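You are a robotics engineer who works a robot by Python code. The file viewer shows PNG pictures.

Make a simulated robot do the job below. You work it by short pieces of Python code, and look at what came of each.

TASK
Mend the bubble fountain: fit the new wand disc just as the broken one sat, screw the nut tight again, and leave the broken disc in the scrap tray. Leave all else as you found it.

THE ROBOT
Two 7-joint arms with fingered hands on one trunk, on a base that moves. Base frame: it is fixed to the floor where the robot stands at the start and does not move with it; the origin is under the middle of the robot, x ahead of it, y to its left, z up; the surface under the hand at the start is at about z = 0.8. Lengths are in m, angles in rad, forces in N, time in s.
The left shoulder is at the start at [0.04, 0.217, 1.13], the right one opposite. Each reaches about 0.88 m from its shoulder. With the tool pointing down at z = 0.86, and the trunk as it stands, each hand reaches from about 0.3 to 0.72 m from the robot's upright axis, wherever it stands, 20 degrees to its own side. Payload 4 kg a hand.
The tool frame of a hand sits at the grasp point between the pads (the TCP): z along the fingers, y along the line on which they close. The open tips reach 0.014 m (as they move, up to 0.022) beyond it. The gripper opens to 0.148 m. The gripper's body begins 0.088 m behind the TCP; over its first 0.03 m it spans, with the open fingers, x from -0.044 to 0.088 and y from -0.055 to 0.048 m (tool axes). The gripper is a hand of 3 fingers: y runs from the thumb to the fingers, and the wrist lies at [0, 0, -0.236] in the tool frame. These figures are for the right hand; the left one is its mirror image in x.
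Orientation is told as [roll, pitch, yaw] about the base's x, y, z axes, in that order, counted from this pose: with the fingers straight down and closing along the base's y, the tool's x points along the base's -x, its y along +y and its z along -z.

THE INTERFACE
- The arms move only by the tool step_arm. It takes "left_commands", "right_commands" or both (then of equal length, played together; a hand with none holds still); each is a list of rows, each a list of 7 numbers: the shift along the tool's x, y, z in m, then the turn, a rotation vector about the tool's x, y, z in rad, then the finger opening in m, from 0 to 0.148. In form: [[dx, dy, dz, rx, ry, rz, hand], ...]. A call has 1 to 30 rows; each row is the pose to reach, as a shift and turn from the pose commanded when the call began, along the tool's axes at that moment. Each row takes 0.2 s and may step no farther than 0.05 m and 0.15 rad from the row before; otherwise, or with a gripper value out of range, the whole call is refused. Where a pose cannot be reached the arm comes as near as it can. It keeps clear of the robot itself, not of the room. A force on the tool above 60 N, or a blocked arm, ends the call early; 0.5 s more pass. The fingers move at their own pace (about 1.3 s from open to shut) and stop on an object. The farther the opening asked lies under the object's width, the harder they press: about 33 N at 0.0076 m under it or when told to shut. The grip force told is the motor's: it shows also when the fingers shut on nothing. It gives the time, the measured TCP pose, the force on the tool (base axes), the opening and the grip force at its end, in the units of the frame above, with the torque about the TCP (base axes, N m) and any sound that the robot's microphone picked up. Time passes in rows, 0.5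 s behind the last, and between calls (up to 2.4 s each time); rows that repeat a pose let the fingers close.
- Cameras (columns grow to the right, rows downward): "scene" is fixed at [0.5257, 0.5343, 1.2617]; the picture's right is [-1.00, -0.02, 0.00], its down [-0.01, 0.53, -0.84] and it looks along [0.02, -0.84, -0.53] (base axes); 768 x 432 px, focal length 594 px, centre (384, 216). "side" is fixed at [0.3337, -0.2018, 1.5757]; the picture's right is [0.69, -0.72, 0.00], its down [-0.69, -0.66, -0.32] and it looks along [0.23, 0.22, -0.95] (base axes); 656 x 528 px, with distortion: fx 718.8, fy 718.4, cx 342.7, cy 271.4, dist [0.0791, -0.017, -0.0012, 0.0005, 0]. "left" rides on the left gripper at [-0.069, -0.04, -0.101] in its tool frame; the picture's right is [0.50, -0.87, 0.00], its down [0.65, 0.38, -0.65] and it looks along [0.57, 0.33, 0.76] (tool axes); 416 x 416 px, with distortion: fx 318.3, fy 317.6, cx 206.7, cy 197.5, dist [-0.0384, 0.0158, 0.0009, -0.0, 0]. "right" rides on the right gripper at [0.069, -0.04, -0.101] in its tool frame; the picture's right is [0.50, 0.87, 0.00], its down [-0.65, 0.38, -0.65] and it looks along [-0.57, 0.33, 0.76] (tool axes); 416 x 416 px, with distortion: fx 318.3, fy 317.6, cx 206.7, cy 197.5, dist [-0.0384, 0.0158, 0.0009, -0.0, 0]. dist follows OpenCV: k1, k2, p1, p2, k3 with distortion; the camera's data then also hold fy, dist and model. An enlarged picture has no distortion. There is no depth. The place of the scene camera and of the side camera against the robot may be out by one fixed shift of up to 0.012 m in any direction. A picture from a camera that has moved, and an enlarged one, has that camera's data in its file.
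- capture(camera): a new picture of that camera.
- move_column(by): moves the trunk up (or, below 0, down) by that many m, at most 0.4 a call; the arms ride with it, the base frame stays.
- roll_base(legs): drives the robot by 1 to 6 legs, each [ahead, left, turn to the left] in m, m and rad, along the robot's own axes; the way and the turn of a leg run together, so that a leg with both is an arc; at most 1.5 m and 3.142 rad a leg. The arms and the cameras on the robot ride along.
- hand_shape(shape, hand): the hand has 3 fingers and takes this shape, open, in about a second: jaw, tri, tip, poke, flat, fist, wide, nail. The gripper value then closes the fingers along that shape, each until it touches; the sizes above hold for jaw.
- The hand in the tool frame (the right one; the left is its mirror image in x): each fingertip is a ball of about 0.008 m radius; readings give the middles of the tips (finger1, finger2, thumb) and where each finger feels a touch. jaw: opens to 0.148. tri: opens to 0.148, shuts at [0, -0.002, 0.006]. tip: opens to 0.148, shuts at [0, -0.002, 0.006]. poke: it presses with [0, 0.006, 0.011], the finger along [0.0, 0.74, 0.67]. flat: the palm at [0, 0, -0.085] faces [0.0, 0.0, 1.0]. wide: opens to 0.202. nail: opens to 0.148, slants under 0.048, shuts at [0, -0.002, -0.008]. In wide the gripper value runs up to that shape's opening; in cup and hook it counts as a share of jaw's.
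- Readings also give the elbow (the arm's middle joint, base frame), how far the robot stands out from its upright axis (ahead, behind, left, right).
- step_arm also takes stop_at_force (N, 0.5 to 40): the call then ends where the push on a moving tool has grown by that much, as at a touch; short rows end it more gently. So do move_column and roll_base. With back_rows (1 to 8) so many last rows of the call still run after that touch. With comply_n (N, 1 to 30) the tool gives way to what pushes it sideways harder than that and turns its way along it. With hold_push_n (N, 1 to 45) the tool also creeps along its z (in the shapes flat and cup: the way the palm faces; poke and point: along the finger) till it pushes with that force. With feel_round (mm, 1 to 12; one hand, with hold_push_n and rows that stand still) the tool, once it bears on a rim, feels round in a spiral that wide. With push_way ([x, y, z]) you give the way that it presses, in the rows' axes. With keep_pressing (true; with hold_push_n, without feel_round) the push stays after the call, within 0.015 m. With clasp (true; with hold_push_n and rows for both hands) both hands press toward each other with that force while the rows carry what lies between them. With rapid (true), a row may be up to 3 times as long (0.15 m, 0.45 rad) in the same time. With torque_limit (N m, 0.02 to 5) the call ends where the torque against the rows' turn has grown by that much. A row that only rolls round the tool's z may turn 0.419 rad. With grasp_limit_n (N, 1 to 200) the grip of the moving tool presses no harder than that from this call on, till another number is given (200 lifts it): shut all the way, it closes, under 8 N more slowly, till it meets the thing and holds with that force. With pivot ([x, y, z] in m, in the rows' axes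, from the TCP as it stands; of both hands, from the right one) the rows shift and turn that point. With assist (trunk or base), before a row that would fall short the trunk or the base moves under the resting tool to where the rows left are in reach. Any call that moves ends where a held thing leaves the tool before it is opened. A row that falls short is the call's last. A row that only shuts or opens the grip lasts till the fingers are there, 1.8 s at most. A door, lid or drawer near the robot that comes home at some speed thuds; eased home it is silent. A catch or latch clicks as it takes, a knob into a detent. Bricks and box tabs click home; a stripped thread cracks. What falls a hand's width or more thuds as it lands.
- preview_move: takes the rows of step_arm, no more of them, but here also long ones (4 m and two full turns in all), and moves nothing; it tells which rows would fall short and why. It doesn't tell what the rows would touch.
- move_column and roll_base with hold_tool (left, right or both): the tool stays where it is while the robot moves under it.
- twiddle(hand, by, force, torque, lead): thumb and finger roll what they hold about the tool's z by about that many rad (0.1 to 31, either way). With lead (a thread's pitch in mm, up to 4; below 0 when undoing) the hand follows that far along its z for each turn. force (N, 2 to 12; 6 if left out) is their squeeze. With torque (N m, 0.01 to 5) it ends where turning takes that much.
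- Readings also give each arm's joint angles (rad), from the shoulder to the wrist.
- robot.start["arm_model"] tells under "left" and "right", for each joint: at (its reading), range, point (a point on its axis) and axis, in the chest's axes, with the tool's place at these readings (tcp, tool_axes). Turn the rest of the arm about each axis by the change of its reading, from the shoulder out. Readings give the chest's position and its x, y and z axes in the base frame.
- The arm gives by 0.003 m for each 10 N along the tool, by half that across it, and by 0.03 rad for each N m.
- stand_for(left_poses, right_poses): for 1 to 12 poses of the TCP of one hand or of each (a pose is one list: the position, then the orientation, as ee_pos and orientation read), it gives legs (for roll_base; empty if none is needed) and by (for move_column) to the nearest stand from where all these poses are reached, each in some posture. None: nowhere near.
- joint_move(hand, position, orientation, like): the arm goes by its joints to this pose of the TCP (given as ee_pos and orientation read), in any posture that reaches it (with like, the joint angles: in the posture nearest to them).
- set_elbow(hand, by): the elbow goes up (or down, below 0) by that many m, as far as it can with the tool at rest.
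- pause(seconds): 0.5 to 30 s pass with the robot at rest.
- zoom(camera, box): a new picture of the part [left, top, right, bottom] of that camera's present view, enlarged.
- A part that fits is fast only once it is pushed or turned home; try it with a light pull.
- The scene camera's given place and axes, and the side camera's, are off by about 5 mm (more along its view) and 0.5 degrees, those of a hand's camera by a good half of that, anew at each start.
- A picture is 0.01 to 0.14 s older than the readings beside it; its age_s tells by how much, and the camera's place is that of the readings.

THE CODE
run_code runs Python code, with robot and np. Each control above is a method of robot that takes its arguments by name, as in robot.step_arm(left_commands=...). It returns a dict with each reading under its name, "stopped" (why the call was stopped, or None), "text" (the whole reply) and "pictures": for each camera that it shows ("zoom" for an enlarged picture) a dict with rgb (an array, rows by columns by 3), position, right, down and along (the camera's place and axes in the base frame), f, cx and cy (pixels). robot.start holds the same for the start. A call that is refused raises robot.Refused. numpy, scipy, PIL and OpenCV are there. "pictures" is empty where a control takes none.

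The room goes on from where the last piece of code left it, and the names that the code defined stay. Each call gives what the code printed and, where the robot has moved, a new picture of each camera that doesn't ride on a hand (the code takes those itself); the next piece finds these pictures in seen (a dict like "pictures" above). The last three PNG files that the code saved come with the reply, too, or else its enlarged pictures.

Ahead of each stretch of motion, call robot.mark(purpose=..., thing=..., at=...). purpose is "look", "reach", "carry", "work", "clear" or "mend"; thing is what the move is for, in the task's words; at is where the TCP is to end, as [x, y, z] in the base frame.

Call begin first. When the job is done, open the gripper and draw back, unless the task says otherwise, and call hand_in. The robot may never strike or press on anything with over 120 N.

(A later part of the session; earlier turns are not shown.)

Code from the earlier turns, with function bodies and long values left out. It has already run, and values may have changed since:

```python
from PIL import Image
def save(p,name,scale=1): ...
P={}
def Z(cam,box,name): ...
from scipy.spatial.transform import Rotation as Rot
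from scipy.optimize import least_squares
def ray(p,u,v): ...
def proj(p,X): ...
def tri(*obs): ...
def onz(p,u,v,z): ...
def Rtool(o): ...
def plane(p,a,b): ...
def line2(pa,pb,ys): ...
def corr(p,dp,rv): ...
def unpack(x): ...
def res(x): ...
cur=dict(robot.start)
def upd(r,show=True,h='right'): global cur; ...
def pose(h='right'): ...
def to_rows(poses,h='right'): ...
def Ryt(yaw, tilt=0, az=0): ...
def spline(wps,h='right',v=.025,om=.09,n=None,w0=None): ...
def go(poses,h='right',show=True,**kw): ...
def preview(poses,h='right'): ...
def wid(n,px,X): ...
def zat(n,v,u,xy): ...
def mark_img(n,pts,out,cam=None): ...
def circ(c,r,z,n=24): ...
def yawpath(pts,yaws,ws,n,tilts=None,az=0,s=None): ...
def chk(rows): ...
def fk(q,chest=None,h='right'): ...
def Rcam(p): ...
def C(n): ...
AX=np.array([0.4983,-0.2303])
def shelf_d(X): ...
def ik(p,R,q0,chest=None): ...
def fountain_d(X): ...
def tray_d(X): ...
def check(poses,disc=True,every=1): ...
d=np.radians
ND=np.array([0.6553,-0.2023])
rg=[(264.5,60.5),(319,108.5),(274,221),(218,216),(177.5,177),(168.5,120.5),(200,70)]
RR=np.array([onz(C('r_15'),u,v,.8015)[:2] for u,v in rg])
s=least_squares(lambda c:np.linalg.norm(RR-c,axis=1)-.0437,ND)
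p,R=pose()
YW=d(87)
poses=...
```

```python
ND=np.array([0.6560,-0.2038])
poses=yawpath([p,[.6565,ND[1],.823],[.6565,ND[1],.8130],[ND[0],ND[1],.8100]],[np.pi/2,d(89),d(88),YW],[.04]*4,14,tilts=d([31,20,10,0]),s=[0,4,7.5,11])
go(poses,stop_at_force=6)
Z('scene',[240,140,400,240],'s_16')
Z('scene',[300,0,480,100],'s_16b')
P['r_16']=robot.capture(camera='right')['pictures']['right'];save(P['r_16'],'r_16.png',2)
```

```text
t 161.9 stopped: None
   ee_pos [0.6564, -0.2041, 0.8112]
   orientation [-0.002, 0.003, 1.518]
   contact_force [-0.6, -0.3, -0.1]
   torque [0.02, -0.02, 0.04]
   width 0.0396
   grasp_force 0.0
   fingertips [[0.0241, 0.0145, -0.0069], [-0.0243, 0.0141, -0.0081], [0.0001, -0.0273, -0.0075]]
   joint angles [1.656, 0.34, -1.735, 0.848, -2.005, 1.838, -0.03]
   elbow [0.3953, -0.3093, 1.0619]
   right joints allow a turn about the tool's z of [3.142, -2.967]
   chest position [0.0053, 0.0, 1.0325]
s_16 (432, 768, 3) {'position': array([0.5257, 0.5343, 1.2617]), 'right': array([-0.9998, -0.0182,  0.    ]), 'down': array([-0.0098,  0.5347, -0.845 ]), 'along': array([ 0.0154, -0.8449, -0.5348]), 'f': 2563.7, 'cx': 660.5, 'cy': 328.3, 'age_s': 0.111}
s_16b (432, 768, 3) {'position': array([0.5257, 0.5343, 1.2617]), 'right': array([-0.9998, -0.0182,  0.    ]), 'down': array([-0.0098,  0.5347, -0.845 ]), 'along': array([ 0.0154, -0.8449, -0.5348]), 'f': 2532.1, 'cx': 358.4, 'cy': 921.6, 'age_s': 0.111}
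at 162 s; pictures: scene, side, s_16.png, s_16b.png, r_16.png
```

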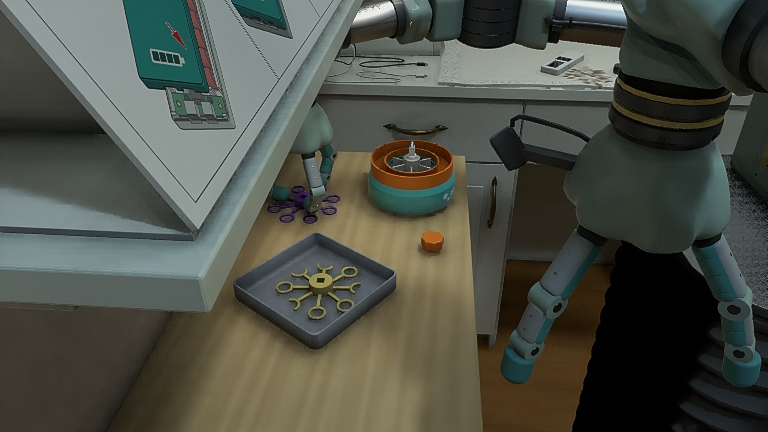

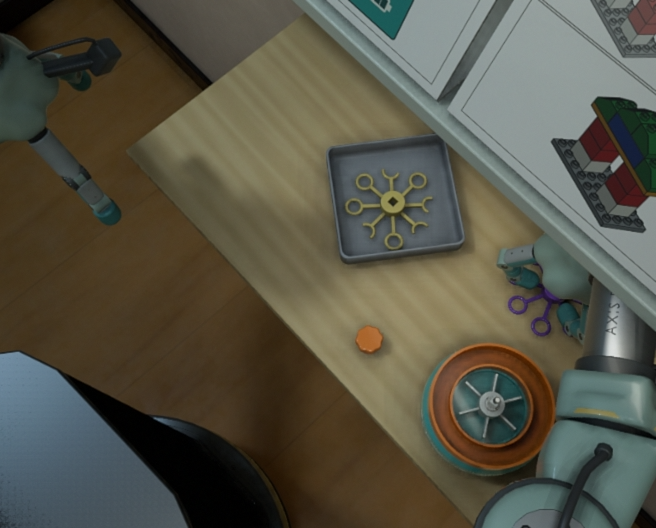

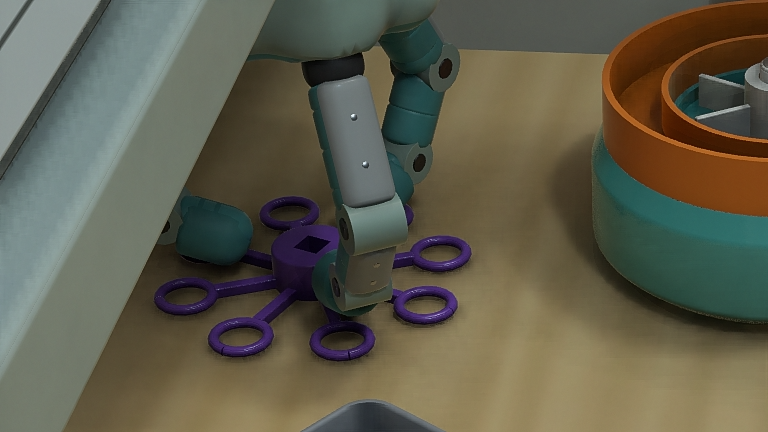

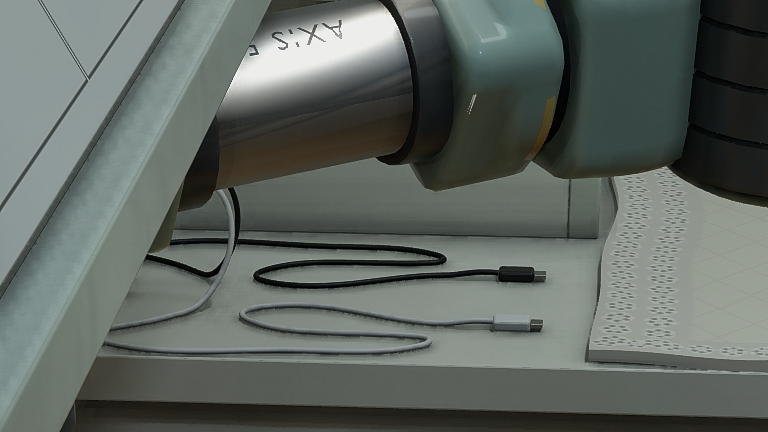

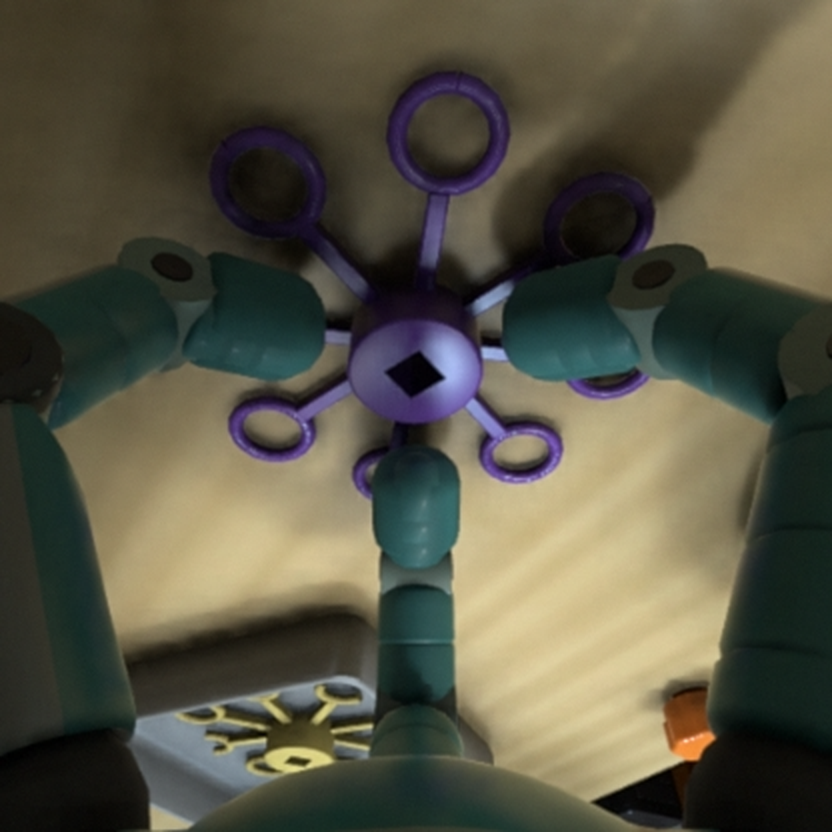

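```python
print('hub',onz(C('r_16'),207.5,186.5,.8132))
p,R=pose();R1=Ryt(YW)
go([(np.r_[p[:2],z],R1,.036) for z in(.8095,.808,.8065,.8052,.804,.803,.802)],stop_at_force=2.5)
Z('scene',[260,160,360,230],'s_17')
```

```text
hub [ 0.6553 -0.2032  0.8132]
t 163.4 stopped: None
   ee_pos [0.6571, -0.2035, 0.8031]
   orientation [-0.001, -0.005, 1.516]
   contact_force [0.4, -1.2, 2.6]
   torque [-0.04, -0.01, -0.01]
   width 0.0349
   grasp_force 0.2
   fingertips [[0.0231, 0.013, -0.0077], [-0.0233, 0.0132, -0.008], [-0.0006, -0.0259, -0.0077]]
   joint angles [1.642, 0.342, -1.728, 0.845, -2.002, 1.822, -0.026]
   elbow [0.3931, -0.3127, 1.0528]
   right_touch [[0.0201, 0.0083, -0.0003], [-0.0189, 0.0088, 0.0001], None]
   right joints allow a turn about the tool's z of [3.142, -2.967]
   chest position [0.0051, 0.0, 1.0325]
s_17 (432, 768, 3) {'position': array([0.5257, 0.5343, 1.2617]), 'right': array([-0.9998, -0.0182,  0.    ]), 'down': array([-0.0098,  0.5347, -0.845 ]), 'along': array([ 0.0154, -0.8449, -0.5348]), 'f': 3662.5, 'cx': 840.7, 'cy': 345.6, 'age_s': 0.127}
at 163 s; pictures: scene, side, s_17.png
```

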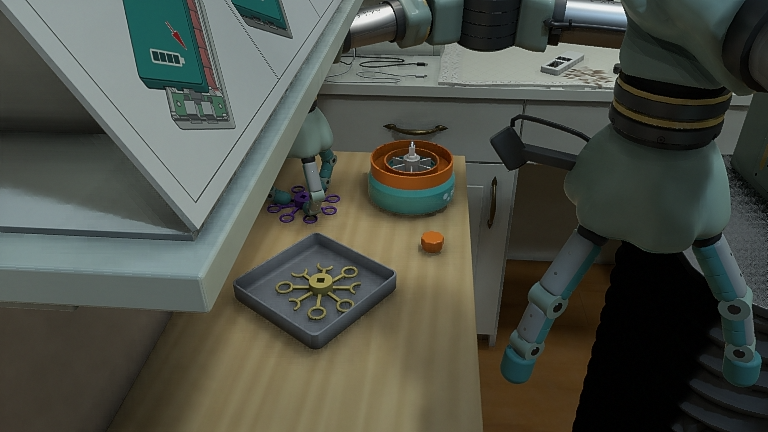

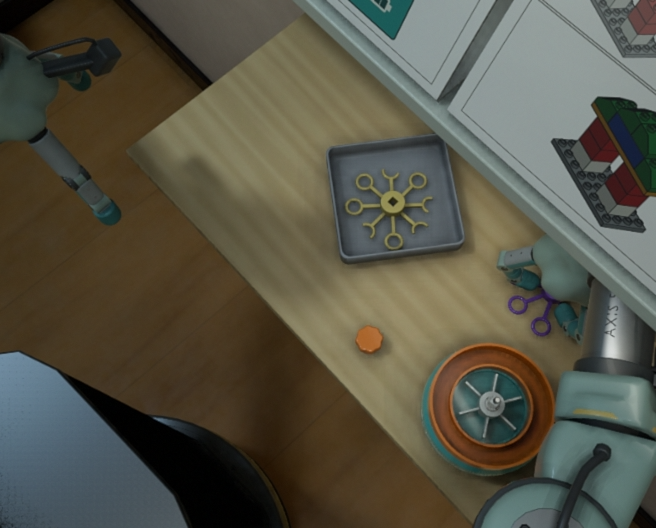

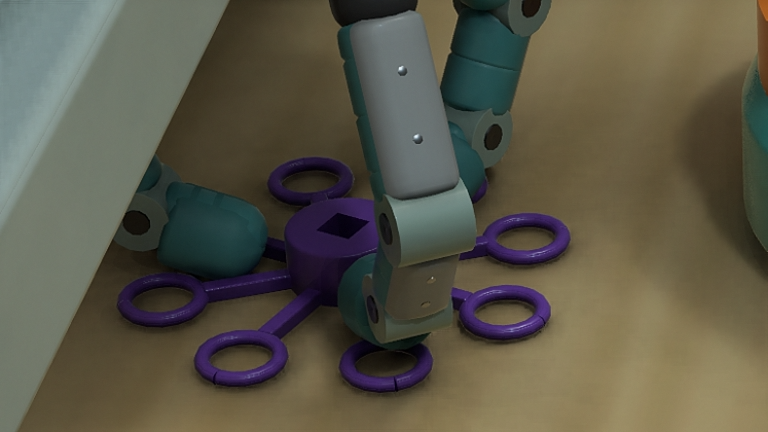

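```python
upd(robot.step_arm(right_commands=[[0,0,-.0005,0,0,0,0]]*2,grasp_limit_n=12))
Z('scene',[260,160,360,230],'s_18')
P['r_18']=robot.capture(camera='right')['pictures']['right'];save(P['r_18'],'r_18.png',2)
Z('right',[160,150,260,250],'r_18z')
```

```text
t 164.7 stopped: None
   ee_pos [0.6567, -0.202, 0.8042]
   orientation [0.0, -0.008, 1.518]
   contact_force [-1.1, -0.1, 2.2]
   torque [-0.03, -0.13, 0.03]
   width 0.0243
   grasp_force 11.6
   fingertips [[0.0181, 0.01, -0.0087], [-0.0162, 0.0098, -0.0094], [0.0003, -0.0196, -0.0085]]
   joint angles [1.641, 0.342, -1.728, 0.846, -2.002, 1.82, -0.024]
   elbow [0.3931, -0.3127, 1.0528]
   right_touch [[0.0131, 0.0068, -0.0085], [-0.0131, 0.0068, -0.0078], [0.0001, -0.0147, -0.0008]]
   right joints allow a turn about the tool's z of [3.142, -2.967]
   chest position [0.0048, 0.0001, 1.0325]
s_18 (432, 768, 3) {'position': array([0.5257, 0.5343, 1.2617]), 'right': array([-0.9998, -0.0182,  0.    ]), 'down': array([-0.0098,  0.5347, -0.845 ]), 'along': array([ 0.0154, -0.8449, -0.5348]), 'f': 3662.5, 'cx': 840.7, 'cy': 345.6, 'age_s': 0.126}
r_18z (416, 416, 3) {'position': array([ 0.6929, -0.2737,  0.9038]), 'right': array([-0.891 , -0.4541, -0.0064]), 'down': array([-0.3463,  0.6702,  0.6564]), 'along': array([-0.2938,  0.5871, -0.7544]), 'f': 1319.3, 'cx': 194.1, 'cy': 197.7, 'age_s': 0.128}
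at 165 s; pictures: scene, side, s_18.png, r_18.png, r_18z.png
```

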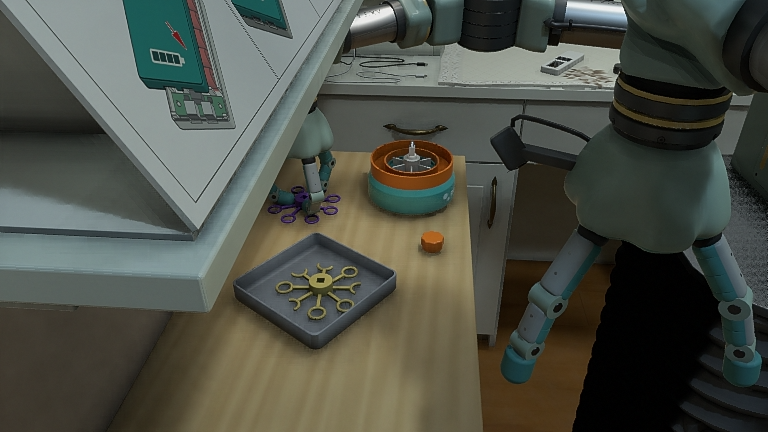

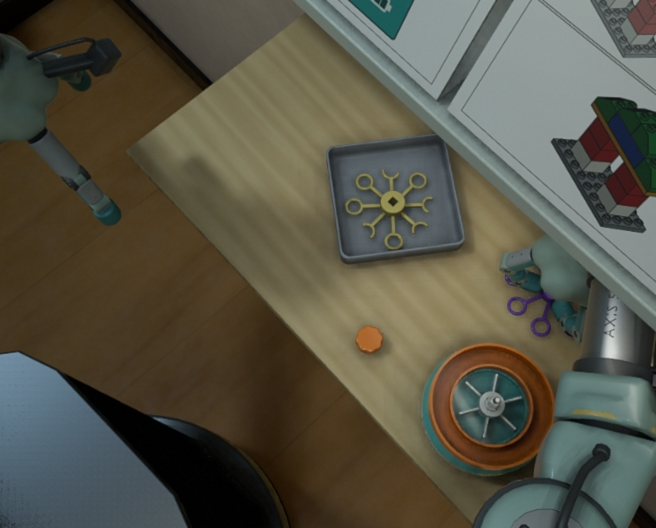

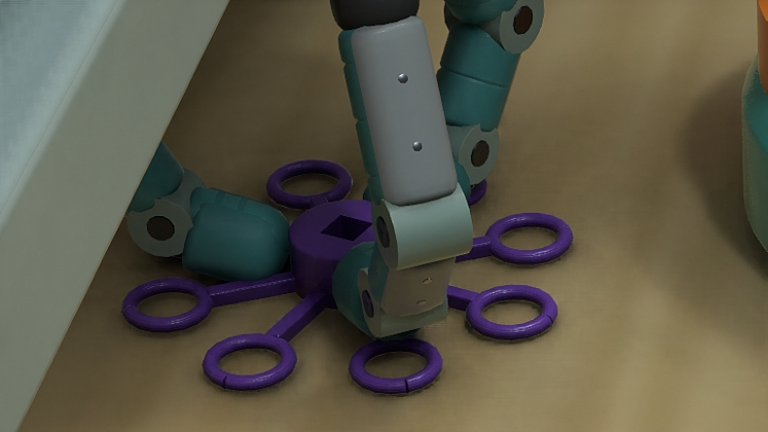

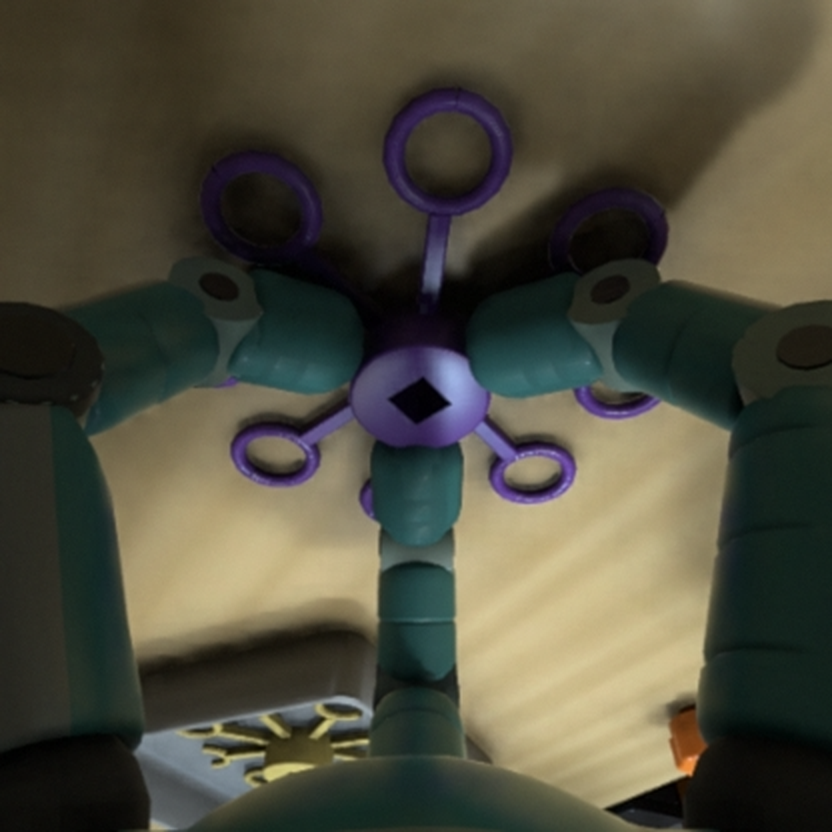

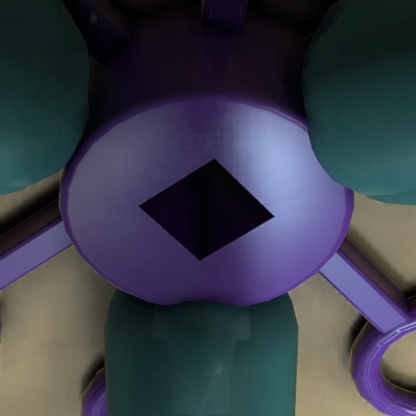

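```python
Z('side',[445,355,555,445],'d_19')
Z('scene',[370,130,460,180],'s_19')
hc=np.array([onz(C('r_18z'),u,v,.8132) for u,v in[(214,158),(275,216),(200,260),(138,206)]]);print(hc,hc.mean(0),np.degrees(np.arctan2(*(np.roll(hc,1,0)-hc)[:,:2].T[::-1])),np.linalg.norm(np.roll(hc,1,0)-hc,axis=1))
rg=[(224,76),(130.5,103),(137.5,227.5),(266.5,237),(304,122)]
RR=np.array([onz(C('r_18'),u,v,.8015)[:2] for u,v in rg[:4]]);s=least_squares(lambda c:np.linalg.norm(RR-c,axis=1)-.0437,ND);print(s.x,s.fun,np.degrees(np.arctan2(*(RR-s.x).T[::-1])))
Image.fromarray(P['d_19']['rgb'][190:390,200:400]).resize((800,800),Image.LANCZOS).save('d_19c.png')
```

```text
d_19 (527, 656, 3) {'position': array([ 0.3337, -0.2018,  1.5757]), 'right': array([ 0.6912, -0.7226,  0.    ]), 'down': array([-0.6854, -0.6556, -0.3169]), 'along': array([ 0.229 ,  0.2191, -0.9485]), 'f': 4227.3, 'cx': -590.5, 'cy': -489.0, 'age_s': 0.113}
s_19 (432, 768, 3) {'position': array([0.5257, 0.5343, 1.2617]), 'right': array([-0.9998, -0.0182,  0.    ]), 'down': array([-0.0098,  0.5347, -0.845 ]), 'along': array([ 0.0154, -0.8449, -0.5348]), 'f': 5064.2, 'cx': 119.5, 'cy': 736.5, 'age_s': 0.126}
[[ 0.658  -0.2092  0.8132]
 [ 0.6498 -0.2056  0.8132]
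 [ 0.6534 -0.1974  0.8132]
 [ 0.6616 -0.2009  0.8132]] [ 0.6557 -0.2033  0.8132] [  66.542   -23.4633 -113.7659  156.8697] [0.009  0.009  0.009  0.0089]
[ 0.6557 -0.2035] [-0.0002  0.     -0.0001 -0.0001] [-68.5996 -24.2065  66.2355 155.8984]
at 165 s; pictures: d_19.png, s_19.png, d_19c.png
```

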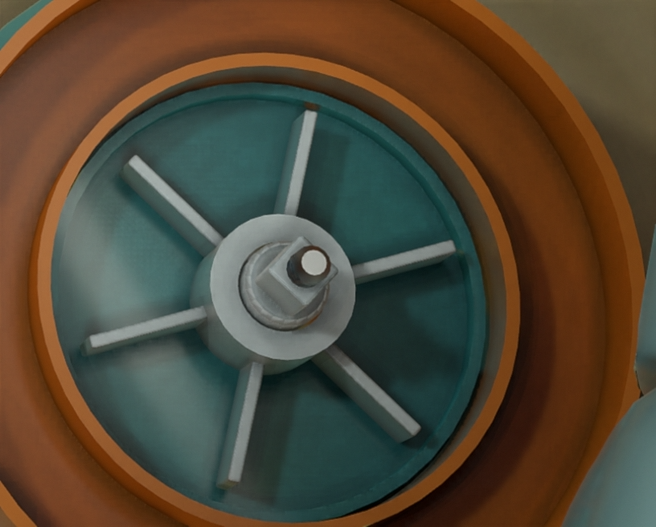

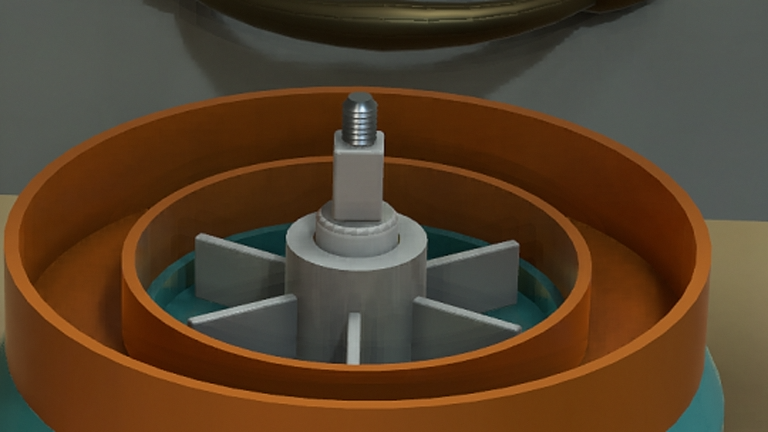

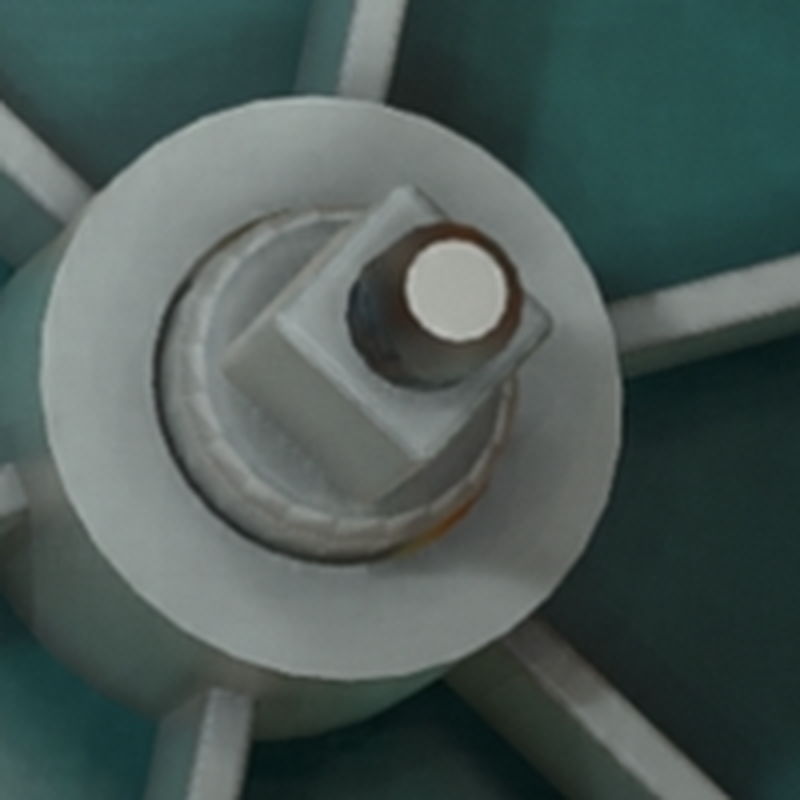

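```python
sq=np.array([onz(C('d_19'),200+u/4,190+v/4,.8815) for u,v in[(408,180),(559,322),(423,463),(271,320)]]);print(sq.mean(0),np.degrees(np.arctan2(*(np.roll(sq,1,0)-sq)[:,:2].T[::-1])),np.linalg.norm(np.roll(sq,1,0)-sq,axis=1))
print('stud',tri((C('d_19'),200+456/4-.4,190+289/4-.4),(C('s_19'),360,97)))
fb=np.array([onz(C('d_19'),u,v,.862)[:2] for u,v in[(311,112),(231,482),(453,247),(89,343),(133,160),(414,432)]])
print([np.degrees(np.arctan2(*(fb[i]-fb[i+1])[::-1])) for i in(0,2,4)])
print('levels',[zat('s_19',v,359,AX+[0,.004]) for v in(150,221)])
def check2(poses,every=1):
    for i,(p,R,w) in enumerate(poses):
        wr=p-.236*R[:,2];col=np.array([p-s*R[:,2] for s in(.15,.18,.21)]);cam=p+R@[.075,-.043,-.108]
        D=np.array([p+R@[r*np.cos(a),r*np.sin(a),.004] for a in np.arange(24)*np.pi/12 for r in(.053,.04,.025,.01)])
        K=np.array([p+R@[r*np.sin(a),-r*np.cos(a),z] for a in(0,2.094,4.189) for r,z in((.04,-.014),(.06,-.026),(.04,-.09))])
        if i%every==0 or i==len(poses)-1:
            print(i,p,'tilt %.0f'%np.degrees(np.arccos(min(1,-R[2,2]))),'shelf: wr %.3f col %.3f'%(shelf_d(wr)[0]-.047,shelf_d(col).min()-.04),'fount cam %.3f knuck %.3f'%(fountain_d(cam)[0]-.025,fountain_d(K).min()-.012),'disc: f %.3f tray %.3f z %.4f'%(fountain_d(D).min(),tray_d(D).min(),D[:,2].min()))
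p,R=pose();YF=YW+d(-1.5+23.7)
poses=yawpath([p,p+[0,0,.006],[.656,-.203,.818],[.655,-.203,.829],[.652,-.204,.847],[.643,-.206,.878],[.615,-.212,.912],[.560,-.222,.922],[.515,-.228,.912],[*AX,.904]],
  [YW]*4+[YW+d(2),YW+d(6),YW+d(11),YW+d(17),YF,YF],[0]*10,30,tilts=d([0,1,10,20,31,38,35,21,7,0]),s=[0,1.5,4,6.5,9.5,13,16.5,21,25,28])
print(chk(to_rows(poses)));check2(poses)
```

```text
[ 0.4991 -0.2291  0.8815] [177.3474  88.6682  -2.4125 -91.1915] [0.0081 0.008  0.0081 0.008 ]
stud (array([ 0.4988, -0.2289,  0.8903]), [0.0002, 0.0002])
[np.float64(27.94248009522299), np.float64(-31.88613062092458), np.float64(87.98658047628054)]
levels [np.float64(0.8818272303902848), np.float64(0.86868570285103)]
(np.float64(0.016521797515864585), np.float64(0.07493001992402139))
0 [ 0.6567 -0.202   0.8064] tilt 0 shelf: wr 0.016 col 0.049 fount cam 0.122 knuck 0.052 disc: f 0.044 tray 0.039 z 0.8022
1 [ 0.6567 -0.202   0.8088] tilt 1 shelf: wr 0.013 col 0.046 fount cam 0.122 knuck 0.051 disc: f 0.044 tray 0.039 z 0.8042
2 [ 0.6567 -0.202   0.8112] tilt 1 shelf: wr 0.011 col 0.044 fount cam 0.121 knuck 0.051 disc: f 0.044 tray 0.039 z 0.8058
3 [ 0.6565 -0.2024  0.8135] tilt 4 shelf: wr 0.009 col 0.042 fount cam 0.119 knuck 0.050 disc: f 0.044 tray 0.040 z 0.8060
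4 [ 0.6562 -0.2028  0.8159] tilt 7 shelf: wr 0.008 col 0.041 fount cam 0.114 knuck 0.048 disc: f 0.044 tray 0.040 z 0.8051
5 [ 0.6559 -0.203   0.819 ] tilt 11 shelf: wr 0.007 col 0.040 fount cam 0.110 knuck 0.047 disc: f 0.045 tray 0.040 z 0.8049
6 [ 0.6556 -0.203   0.8228] tilt 15 shelf: wr 0.007 col 0.039 fount cam 0.106 knuck 0.045 disc: f 0.045 tray 0.040 z 0.8055
7 [ 0.6552 -0.203   0.8275] tilt 19 shelf: wr 0.007 col 0.039 fount cam 0.102 knuck 0.044 disc: f 0.046 tray 0.041 z 0.8066
8 [ 0.6545 -0.2031  0.8328] tilt 23 shelf: wr 0.008 col 0.039 fount cam 0.099 knuck 0.042 disc: f 0.047 tray 0.041 z 0.8085
9 [ 0.6535 -0.2035  0.839 ] tilt 27 shelf: wr 0.009 col 0.039 fount cam 0.097 knuck 0.040 disc: f 0.048 tray 0.041 z 0.8113
10 [ 0.6521 -0.204   0.8463] tilt 31 shelf: wr 0.013 col 0.039 fount cam 0.097 knuck 0.040 disc: f 0.048 tray 0.041 z 0.8158
11 [ 0.6502 -0.2044  0.8551] tilt 34 shelf: wr 0.016 col 0.038 fount cam 0.099 knuck 0.040 disc: f 0.048 tray 0.044 z 0.8223
12 [ 0.6474 -0.205   0.8655] tilt 37 shelf: wr 0.021 col 0.037 fount cam 0.104 knuck 0.038 disc: f 0.047 tray 0.050 z 0.8307
13 [ 0.6436 -0.2059  0.8765] tilt 38 shelf: wr 0.022 col 0.034 fount cam 0.112 knuck 0.037 disc: f 0.044 tray 0.058 z 0.8407
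14 [ 0.6374 -0.2072  0.8887] tilt 38 shelf: wr 0.019 col 0.026 fount cam 0.123 knuck 0.038 disc: f 0.038 tray 0.069 z 0.8532
15 [ 0.6278 -0.2093  0.902 ] tilt 37 shelf: wr 0.020 col 0.021 fount cam 0.135 knuck 0.042 disc: f 0.027 tray 0.084 z 0.8673
16 [ 0.6167 -0.2117  0.9112] tilt 35 shelf: wr 0.025 col 0.021 fount cam 0.144 knuck 0.044 disc: f 0.018 tray 0.097 z 0.8776
17 [ 0.6046 -0.2141  0.9154] tilt 33 shelf: wr 0.029 col 0.020 fount cam 0.148 knuck 0.041 disc: f 0.016 tray 0.107 z 0.8833
18 [ 0.5906 -0.2167  0.9187] tilt 30 shelf: wr 0.031 col 0.018 fount cam 0.152 knuck 0.039 disc: f 0.021 tray 0.116 z 0.8891
19 [ 0.5762 -0.2193  0.921 ] tilt 26 shelf: wr 0.031 col 0.018 fount cam 0.154 knuck 0.042 disc: f 0.026 tray 0.125 z 0.8945
20 [ 0.5627 -0.2216  0.922 ] tilt 22 shelf: wr 0.030 col 0.018 fount cam 0.154 knuck 0.045 disc: f 0.016 tray 0.132 z 0.8986
21 [ 0.5501 -0.2234  0.9213] tilt 18 shelf: wr 0.029 col 0.019 fount cam 0.152 knuck 0.038 disc: f 0.011 tray 0.137 z 0.9009
22 [ 0.5377 -0.2251  0.9189] tilt 14 shelf: wr 0.027 col 0.020 fount cam 0.147 knuck 0.033 disc: f 0.013 tray 0.140 z 0.9018
23 [ 0.5267 -0.2265  0.9159] tilt 11 shelf: wr 0.024 col 0.020 fount cam 0.142 knuck 0.030 disc: f 0.015 tray 0.143 z 0.9018
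24 [ 0.518  -0.2276  0.913 ] tilt 8 shelf: wr 0.020 col 0.020 fount cam 0.137 knuck 0.030 disc: f 0.016 tray 0.145 z 0.9016
25 [ 0.5118 -0.2284  0.9108] tilt 6 shelf: wr 0.017 col 0.019 fount cam 0.133 knuck 0.031 disc: f 0.016 tray 0.146 z 0.9015
26 [ 0.5068 -0.2291  0.9088] tilt 4 shelf: wr 0.014 col 0.018 fount cam 0.129 knuck 0.031 disc: f 0.014 tray 0.147 z 0.9013
27 [ 0.503  -0.2296  0.907 ] tilt 2 shelf: wr 0.011 col 0.016 fount cam 0.126 knuck 0.032 disc: f 0.013 tray 0.148 z 0.9009
28 [ 0.5002 -0.23    0.9054] tilt 1 shelf: wr 0.008 col 0.014 fount cam 0.123 knuck 0.033 disc: f 0.012 tray 0.149 z 0.9005
29 [ 0.4983 -0.2303  0.904 ] tilt 0 shelf: wr 0.006 col 0.013 fount cam 0.121 knuck 0.033 disc: f 0.011 tray 0.149 z 0.9000
at 165 s; pictures: none, as the robot has not moved
```

```python
AX=np.array([0.4985,-0.2298]);YF=YW+d(21.7)
poses=yawpath([p,p+[0,0,.005],[.656,-.203,.817],[.655,-.203,.828],[.652,-.204,.846],[.643,-.206,.877],[.615,-.212,.912],[.560,-.222,.922],[.515,-.228,.912],[*AX,.903]],
  [YW]*4+[YW+d(2),YW+d(6),YW+d(11),YW+d(17),YF,YF],[0]*10,30,tilts=d([0,1,10,20,31,38,35,21,7,0]),s=[0,1.5,4,6.5,9.5,13,16.5,21,25,28])
robot.mark(purpose='carry',thing='new wand disc',at=[*map(float,AX),0.873])
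go(poses)
Z('scene',[372,110,456,180],'s_20')
P['r_20']=robot.capture(camera='right')['pictures']['right'];save(P['r_20'],'r_20.png',2)
Z('right',[160,120,260,250],'r_20z')
```

```text
t 171.2 stopped: None
   ee_pos [0.4989, -0.2307, 0.8998]
   orientation [0.001, 0.004, 1.9]
   contact_force [0.3, -0.1, -1.2]
   torque [-0.02, 0.0, 0.02]
   width 0.0225
   grasp_force 11.8
   fingertips [[0.0163, 0.0089, -0.0088], [-0.0161, 0.0089, -0.009], [-0.0006, -0.0209, -0.0071]]
   joint angles [1.92, 0.745, -1.752, 1.737, -1.944, 1.936, 0.01]
   elbow [0.3109, -0.442, 1.1271]
   right_touch [[0.0133, 0.0066, -0.0057], [-0.0116, 0.0059, -0.0073], [-0.0005, -0.0157, 0.0]]
   right joints allow a turn about the tool's z of [3.491, -2.967]
   chest position [0.0047, -0.0004, 1.0325]
s_20 (432, 768, 3) {'position': array([0.5257, 0.5343, 1.2617]), 'right': array([-0.9998, -0.0182,  0.    ]), 'down': array([-0.0098,  0.5347, -0.845 ]), 'along': array([ 0.0154, -0.8449, -0.5348]), 'f': 3662.5, 'cx': 198.9, 'cy': 654.2, 'age_s': 0.105}
r_20z (416, 416, 3) {'position': array([ 0.5573, -0.2828,  1.0024]), 'right': array([-0.6576, -0.7534,  0.0035]), 'down': array([-0.5699,  0.5006,  0.6516]), 'along': array([-0.4927,  0.4264, -0.7586]), 'f': 1013.5, 'cx': 197.3, 'cy': 248.2, 'age_s': 0.108}
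at 171 s; pictures: scene, side, s_20.png, r_20.png, r_20z.png
```

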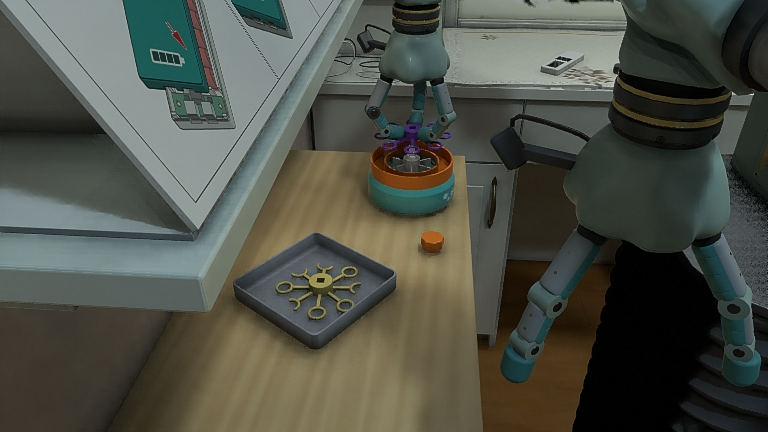

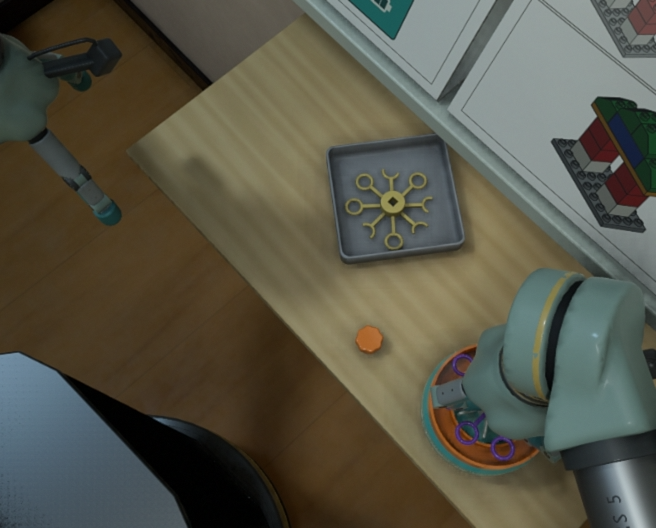

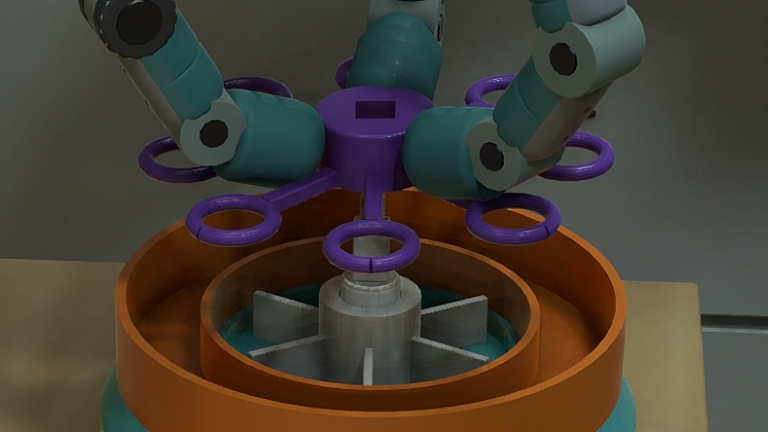

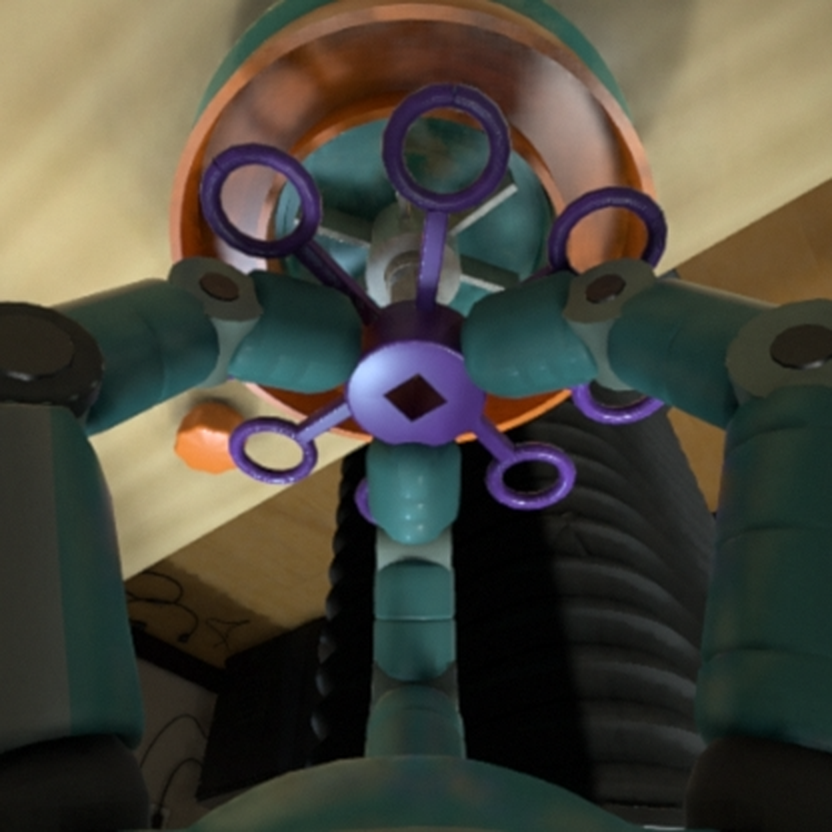

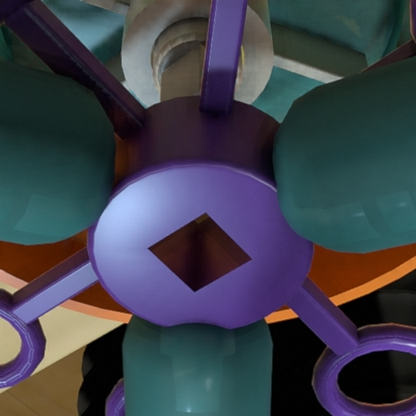

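```python
Z('side',[420,345,550,475],'d_20')
```

```text
d_20 (527, 656, 3) {'position': array([ 0.3337, -0.2018,  1.5757]), 'right': array([ 0.6912, -0.7226,  0.    ]), 'down': array([-0.6854, -0.6556, -0.3169]), 'along': array([ 0.229 ,  0.2191, -0.9485]), 'f': 2931.2, 'cx': -248.2, 'cy': -298.4, 'age_s': 0.126}
at 171 s; pictures: d_20.png
```

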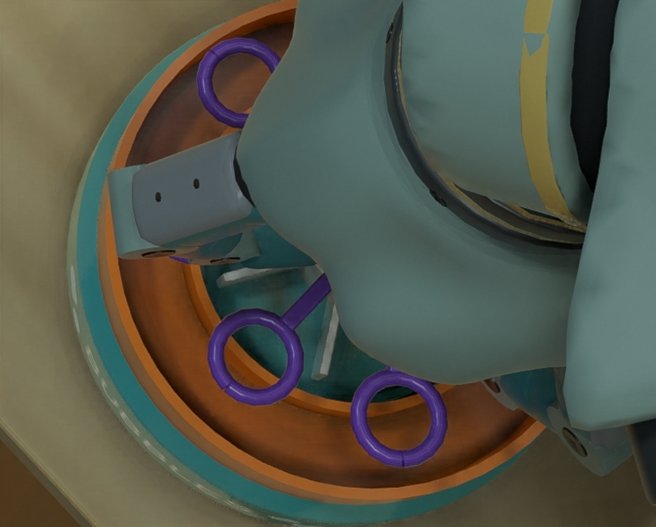

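```python
def discfit(obs,x0,hub=()):
    def pt(x,k,r=.0437,z=0):
        a=x[5]+k*np.pi/4;Rr=Rot.from_rotvec([x[3],x[4],0]).as_matrix();return x[:3]+Rr@[r*np.cos(a),r*np.sin(a),z]
    def f(x):
        r=[]
        for n,k,u,v in obs:r+=list(proj(C(n),pt(x,k))[0]-[u,v])
        for n,u,v in hub:r+=list(proj(C(n),pt(x,0,0,.0117))[0]-[u,v])
        return r
    s=least_squares(f,x0,x_scale=[.001]*3+[.02]*3);print('centre',s.x[:3],'tilt',np.degrees(s.x[3:5]),'angle',np.degrees(s.x[5]),'res',np.round(s.fun,1));return s.x
x=discfit([('s_20',1,234,219),('s_20',2,371.5,246),('s_20',3,513,218.5),('s_20',0,182,159),('s_20',4,571,157),('d_20',2,243,83),('d_20',4,255.5,356.5),('d_20',5,398.5,418)],[.498,-.23,.897,0,0,-.03],[('s_20',375.5,109.5)])
print('hub bottom centre',x[:3]+Rot.from_rotvec([x[3],x[4],0]).as_matrix()@[0,0,-.0018])
# the same with the hand camera: hole against the fan's hub
print('hand cam hole',onz(C('r_20z'),200,252,x[2]+.0117),'fan hub',onz(C('r_20'),206.3,134,.8645))
print('fan top level',zat('s_19',270,357,np.array([.4988,-.2289+.0117])))
```

```text
centre [ 0.4983 -0.2293  0.8988] tilt [-1.2763  1.8066] angle -2.036949892316517 res [-0.8  0.4  0.  -0.4 -0.3 -0.2  2.1 -0.9 -3.8 -0.8 -1.4  0.3 -1.1  1.2
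 -0.6  0.7 -0.9  0.8]
hub bottom centre [ 0.4983 -0.2293  0.897 ]
hand cam hole [ 0.4972 -0.2319  0.9105] fan hub [ 0.499  -0.2332  0.8645]
fan top level 0.8641465321815978
at 171 s; pictures: none, as the robot has not moved
```

```python
p,R=pose();R1=Ryt(cur['right_orientation'][2])
xy=p[:2]+[.0003,.0003]
go([(np.r_[xy,z],R1,0) for z in(.897,.894,.891,.8885,.886,.884,.882,.880,.8775,.875,.873,.8715,.870,.869)],stop_at_force=3)
Z('scene',[372,110,456,180],'s_21')
Z('right',[160,120,260,250],'r_21z')
Z('side',[420,345,550,475],'d_21')
```

```text
t 173.9 stopped: stopped in row 11 (right hand): the force on the tool changed by as much as was asked; the commanded pose now lies on the row's line, as far along as the tool got
   ee_pos [0.4984, -0.2323, 0.8795]
   orientation [0.003, 0.004, 1.9]
   contact_force [1.2, 0.4, -1.8]
   torque [-0.04, -0.03, 0.0]
   width 0.0225
   grasp_force 11.8
   fingertips [[0.0163, 0.0089, -0.0088], [-0.017, 0.0093, -0.008], [-0.0006, -0.0209, -0.0071]]
   joint angles [1.876, 0.752, -1.754, 1.754, -1.962, 1.897, 0.04]
   elbow [0.3119, -0.4441, 1.1166]
   right_touch [[0.0129, 0.0054, -0.0066], [-0.0124, 0.0062, -0.0071], [-0.0003, -0.0164, 0.0001]]
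   right joints allow a turn about the tool's z of [3.491, -2.967]
   chest position [0.0049, -0.0003, 1.0325]
   stopped in row 11 (right hand) the force on the tool changed by as much as was asked; the commanded pose now lies on the row's line, as far along as the tool got
s_21 (432, 768, 3) {'position': array([0.5257, 0.5343, 1.2617]), 'right': array([-0.9998, -0.0182,  0.    ]), 'down': array([-0.0098,  0.5347, -0.845 ]), 'along': array([ 0.0154, -0.8449, -0.5348]), 'f': 3662.5, 'cx': 198.9, 'cy': 654.2, 'age_s': 0.114}
r_21z (416, 416, 3) {'position': array([ 0.5583, -0.2825,  0.9813]), 'right': array([-0.6574, -0.7536,  0.0043]), 'down': array([-0.5699,  0.5009,  0.6513]), 'along': array([-0.4929,  0.4257, -0.7588]), 'f': 1013.5, 'cx': 197.3, 'cy': 248.2, 'age_s': 0.116}
d_21 (527, 656, 3) {'position': array([ 0.3337, -0.2018,  1.5757]), 'right': array([ 0.6912, -0.7226,  0.    ]), 'down': array([-0.6854, -0.6556, -0.3169]), 'along': array([ 0.229 ,  0.2191, -0.9485]), 'f': 2931.2, 'cx': -248.2, 'cy': -298.4, 'age_s': 0.134}
at 174 s; pictures: scene, side, s_21.png, r_21z.png, d_21.png
```

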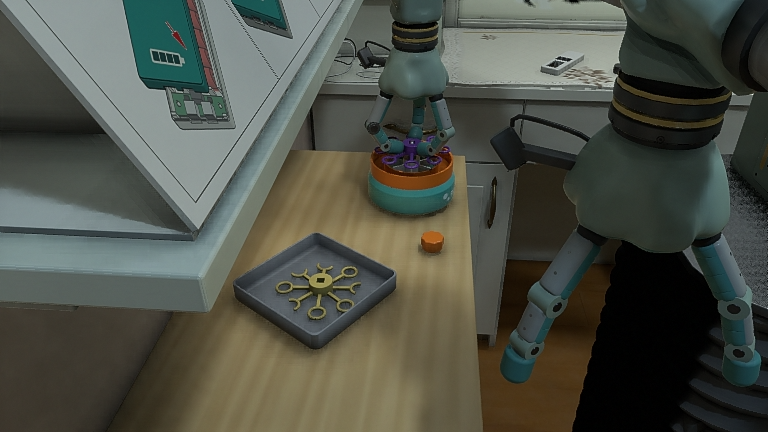

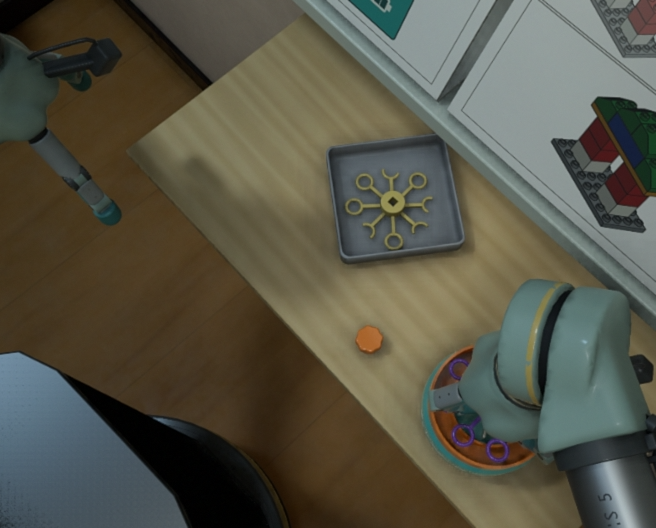

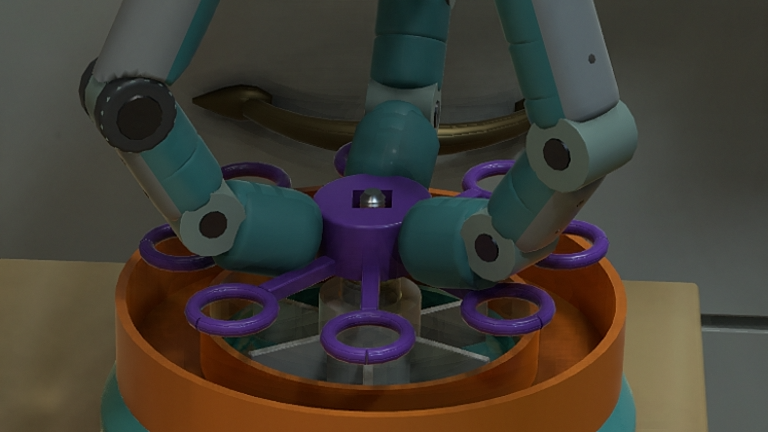

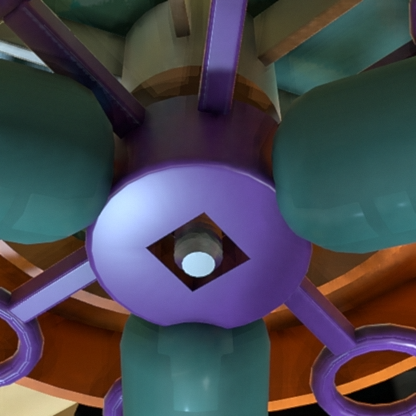

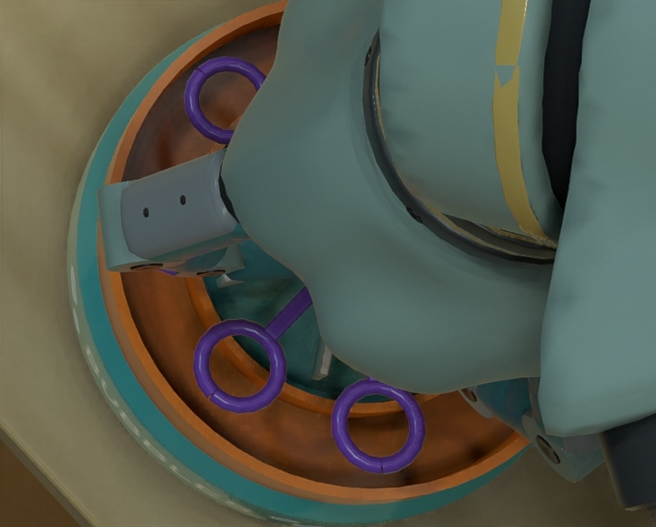

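```python
p,R=pose()
go([(np.r_[p[0]+.0003,p[1]+.0002,z],R,0) for z in(.878,.8765,.875,.8735,.8722,.871,.870,.869,.868)],stop_at_force=9)
Z('scene',[372,110,456,180],'s_22')
Z('right',[160,120,260,250],'r_22z')
```

```text
t 176.5 stopped: stopped in row 9 (right hand): the force on the tool changed by as much as was asked; the commanded pose now lies on the row's line, as far along as the tool got
   ee_pos [0.4991, -0.2303, 0.8734]
   orientation [0.001, 0.004, 1.9]
   contact_force [-0.4, 0.6, 1.1]
   torque [-0.02, -0.03, -0.02]
   width 0.0235
   grasp_force 12.3
   fingertips [[0.0163, 0.0089, -0.0088], [-0.016, 0.009, -0.0091], [0.0001, -0.0207, -0.0081]]
   joint angles [1.862, 0.754, -1.754, 1.758, -1.967, 1.885, 0.049]
   elbow [0.3169, -0.4438, 1.1119]
   right_touch [[0.0133, 0.0071, -0.0078], [-0.013, 0.006, -0.0066], [-0.0002, -0.0157, -0.0012]]
   right joints allow a turn about the tool's z of [3.491, -2.967]
   chest position [0.0046, -0.0004, 1.0324]
   stopped in row 9 (right hand) the force on the tool changed by as much as was asked; the commanded pose now lies on the row's line, as far along as the tool got
s_22 (432, 768, 3) {'position': array([0.5257, 0.5343, 1.2617]), 'right': array([-0.9998, -0.0182,  0.    ]), 'down': array([-0.0098,  0.5347, -0.845 ]), 'along': array([ 0.0154, -0.8449, -0.5348]), 'f': 3662.5, 'cx': 198.9, 'cy': 654.2, 'age_s': 0.119}
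r_22z (416, 416, 3) {'position': array([ 0.5588, -0.2829,  0.9747]), 'right': array([-0.6584, -0.7527,  0.0045]), 'down': array([-0.5686,  0.5013,  0.6522]), 'along': array([-0.4932,  0.4268, -0.758 ]), 'f': 1013.5, 'cx': 197.3, 'cy': 248.2, 'age_s': 0.121}
at 177 s; pictures: scene, side, s_22.png, r_22z.png
```

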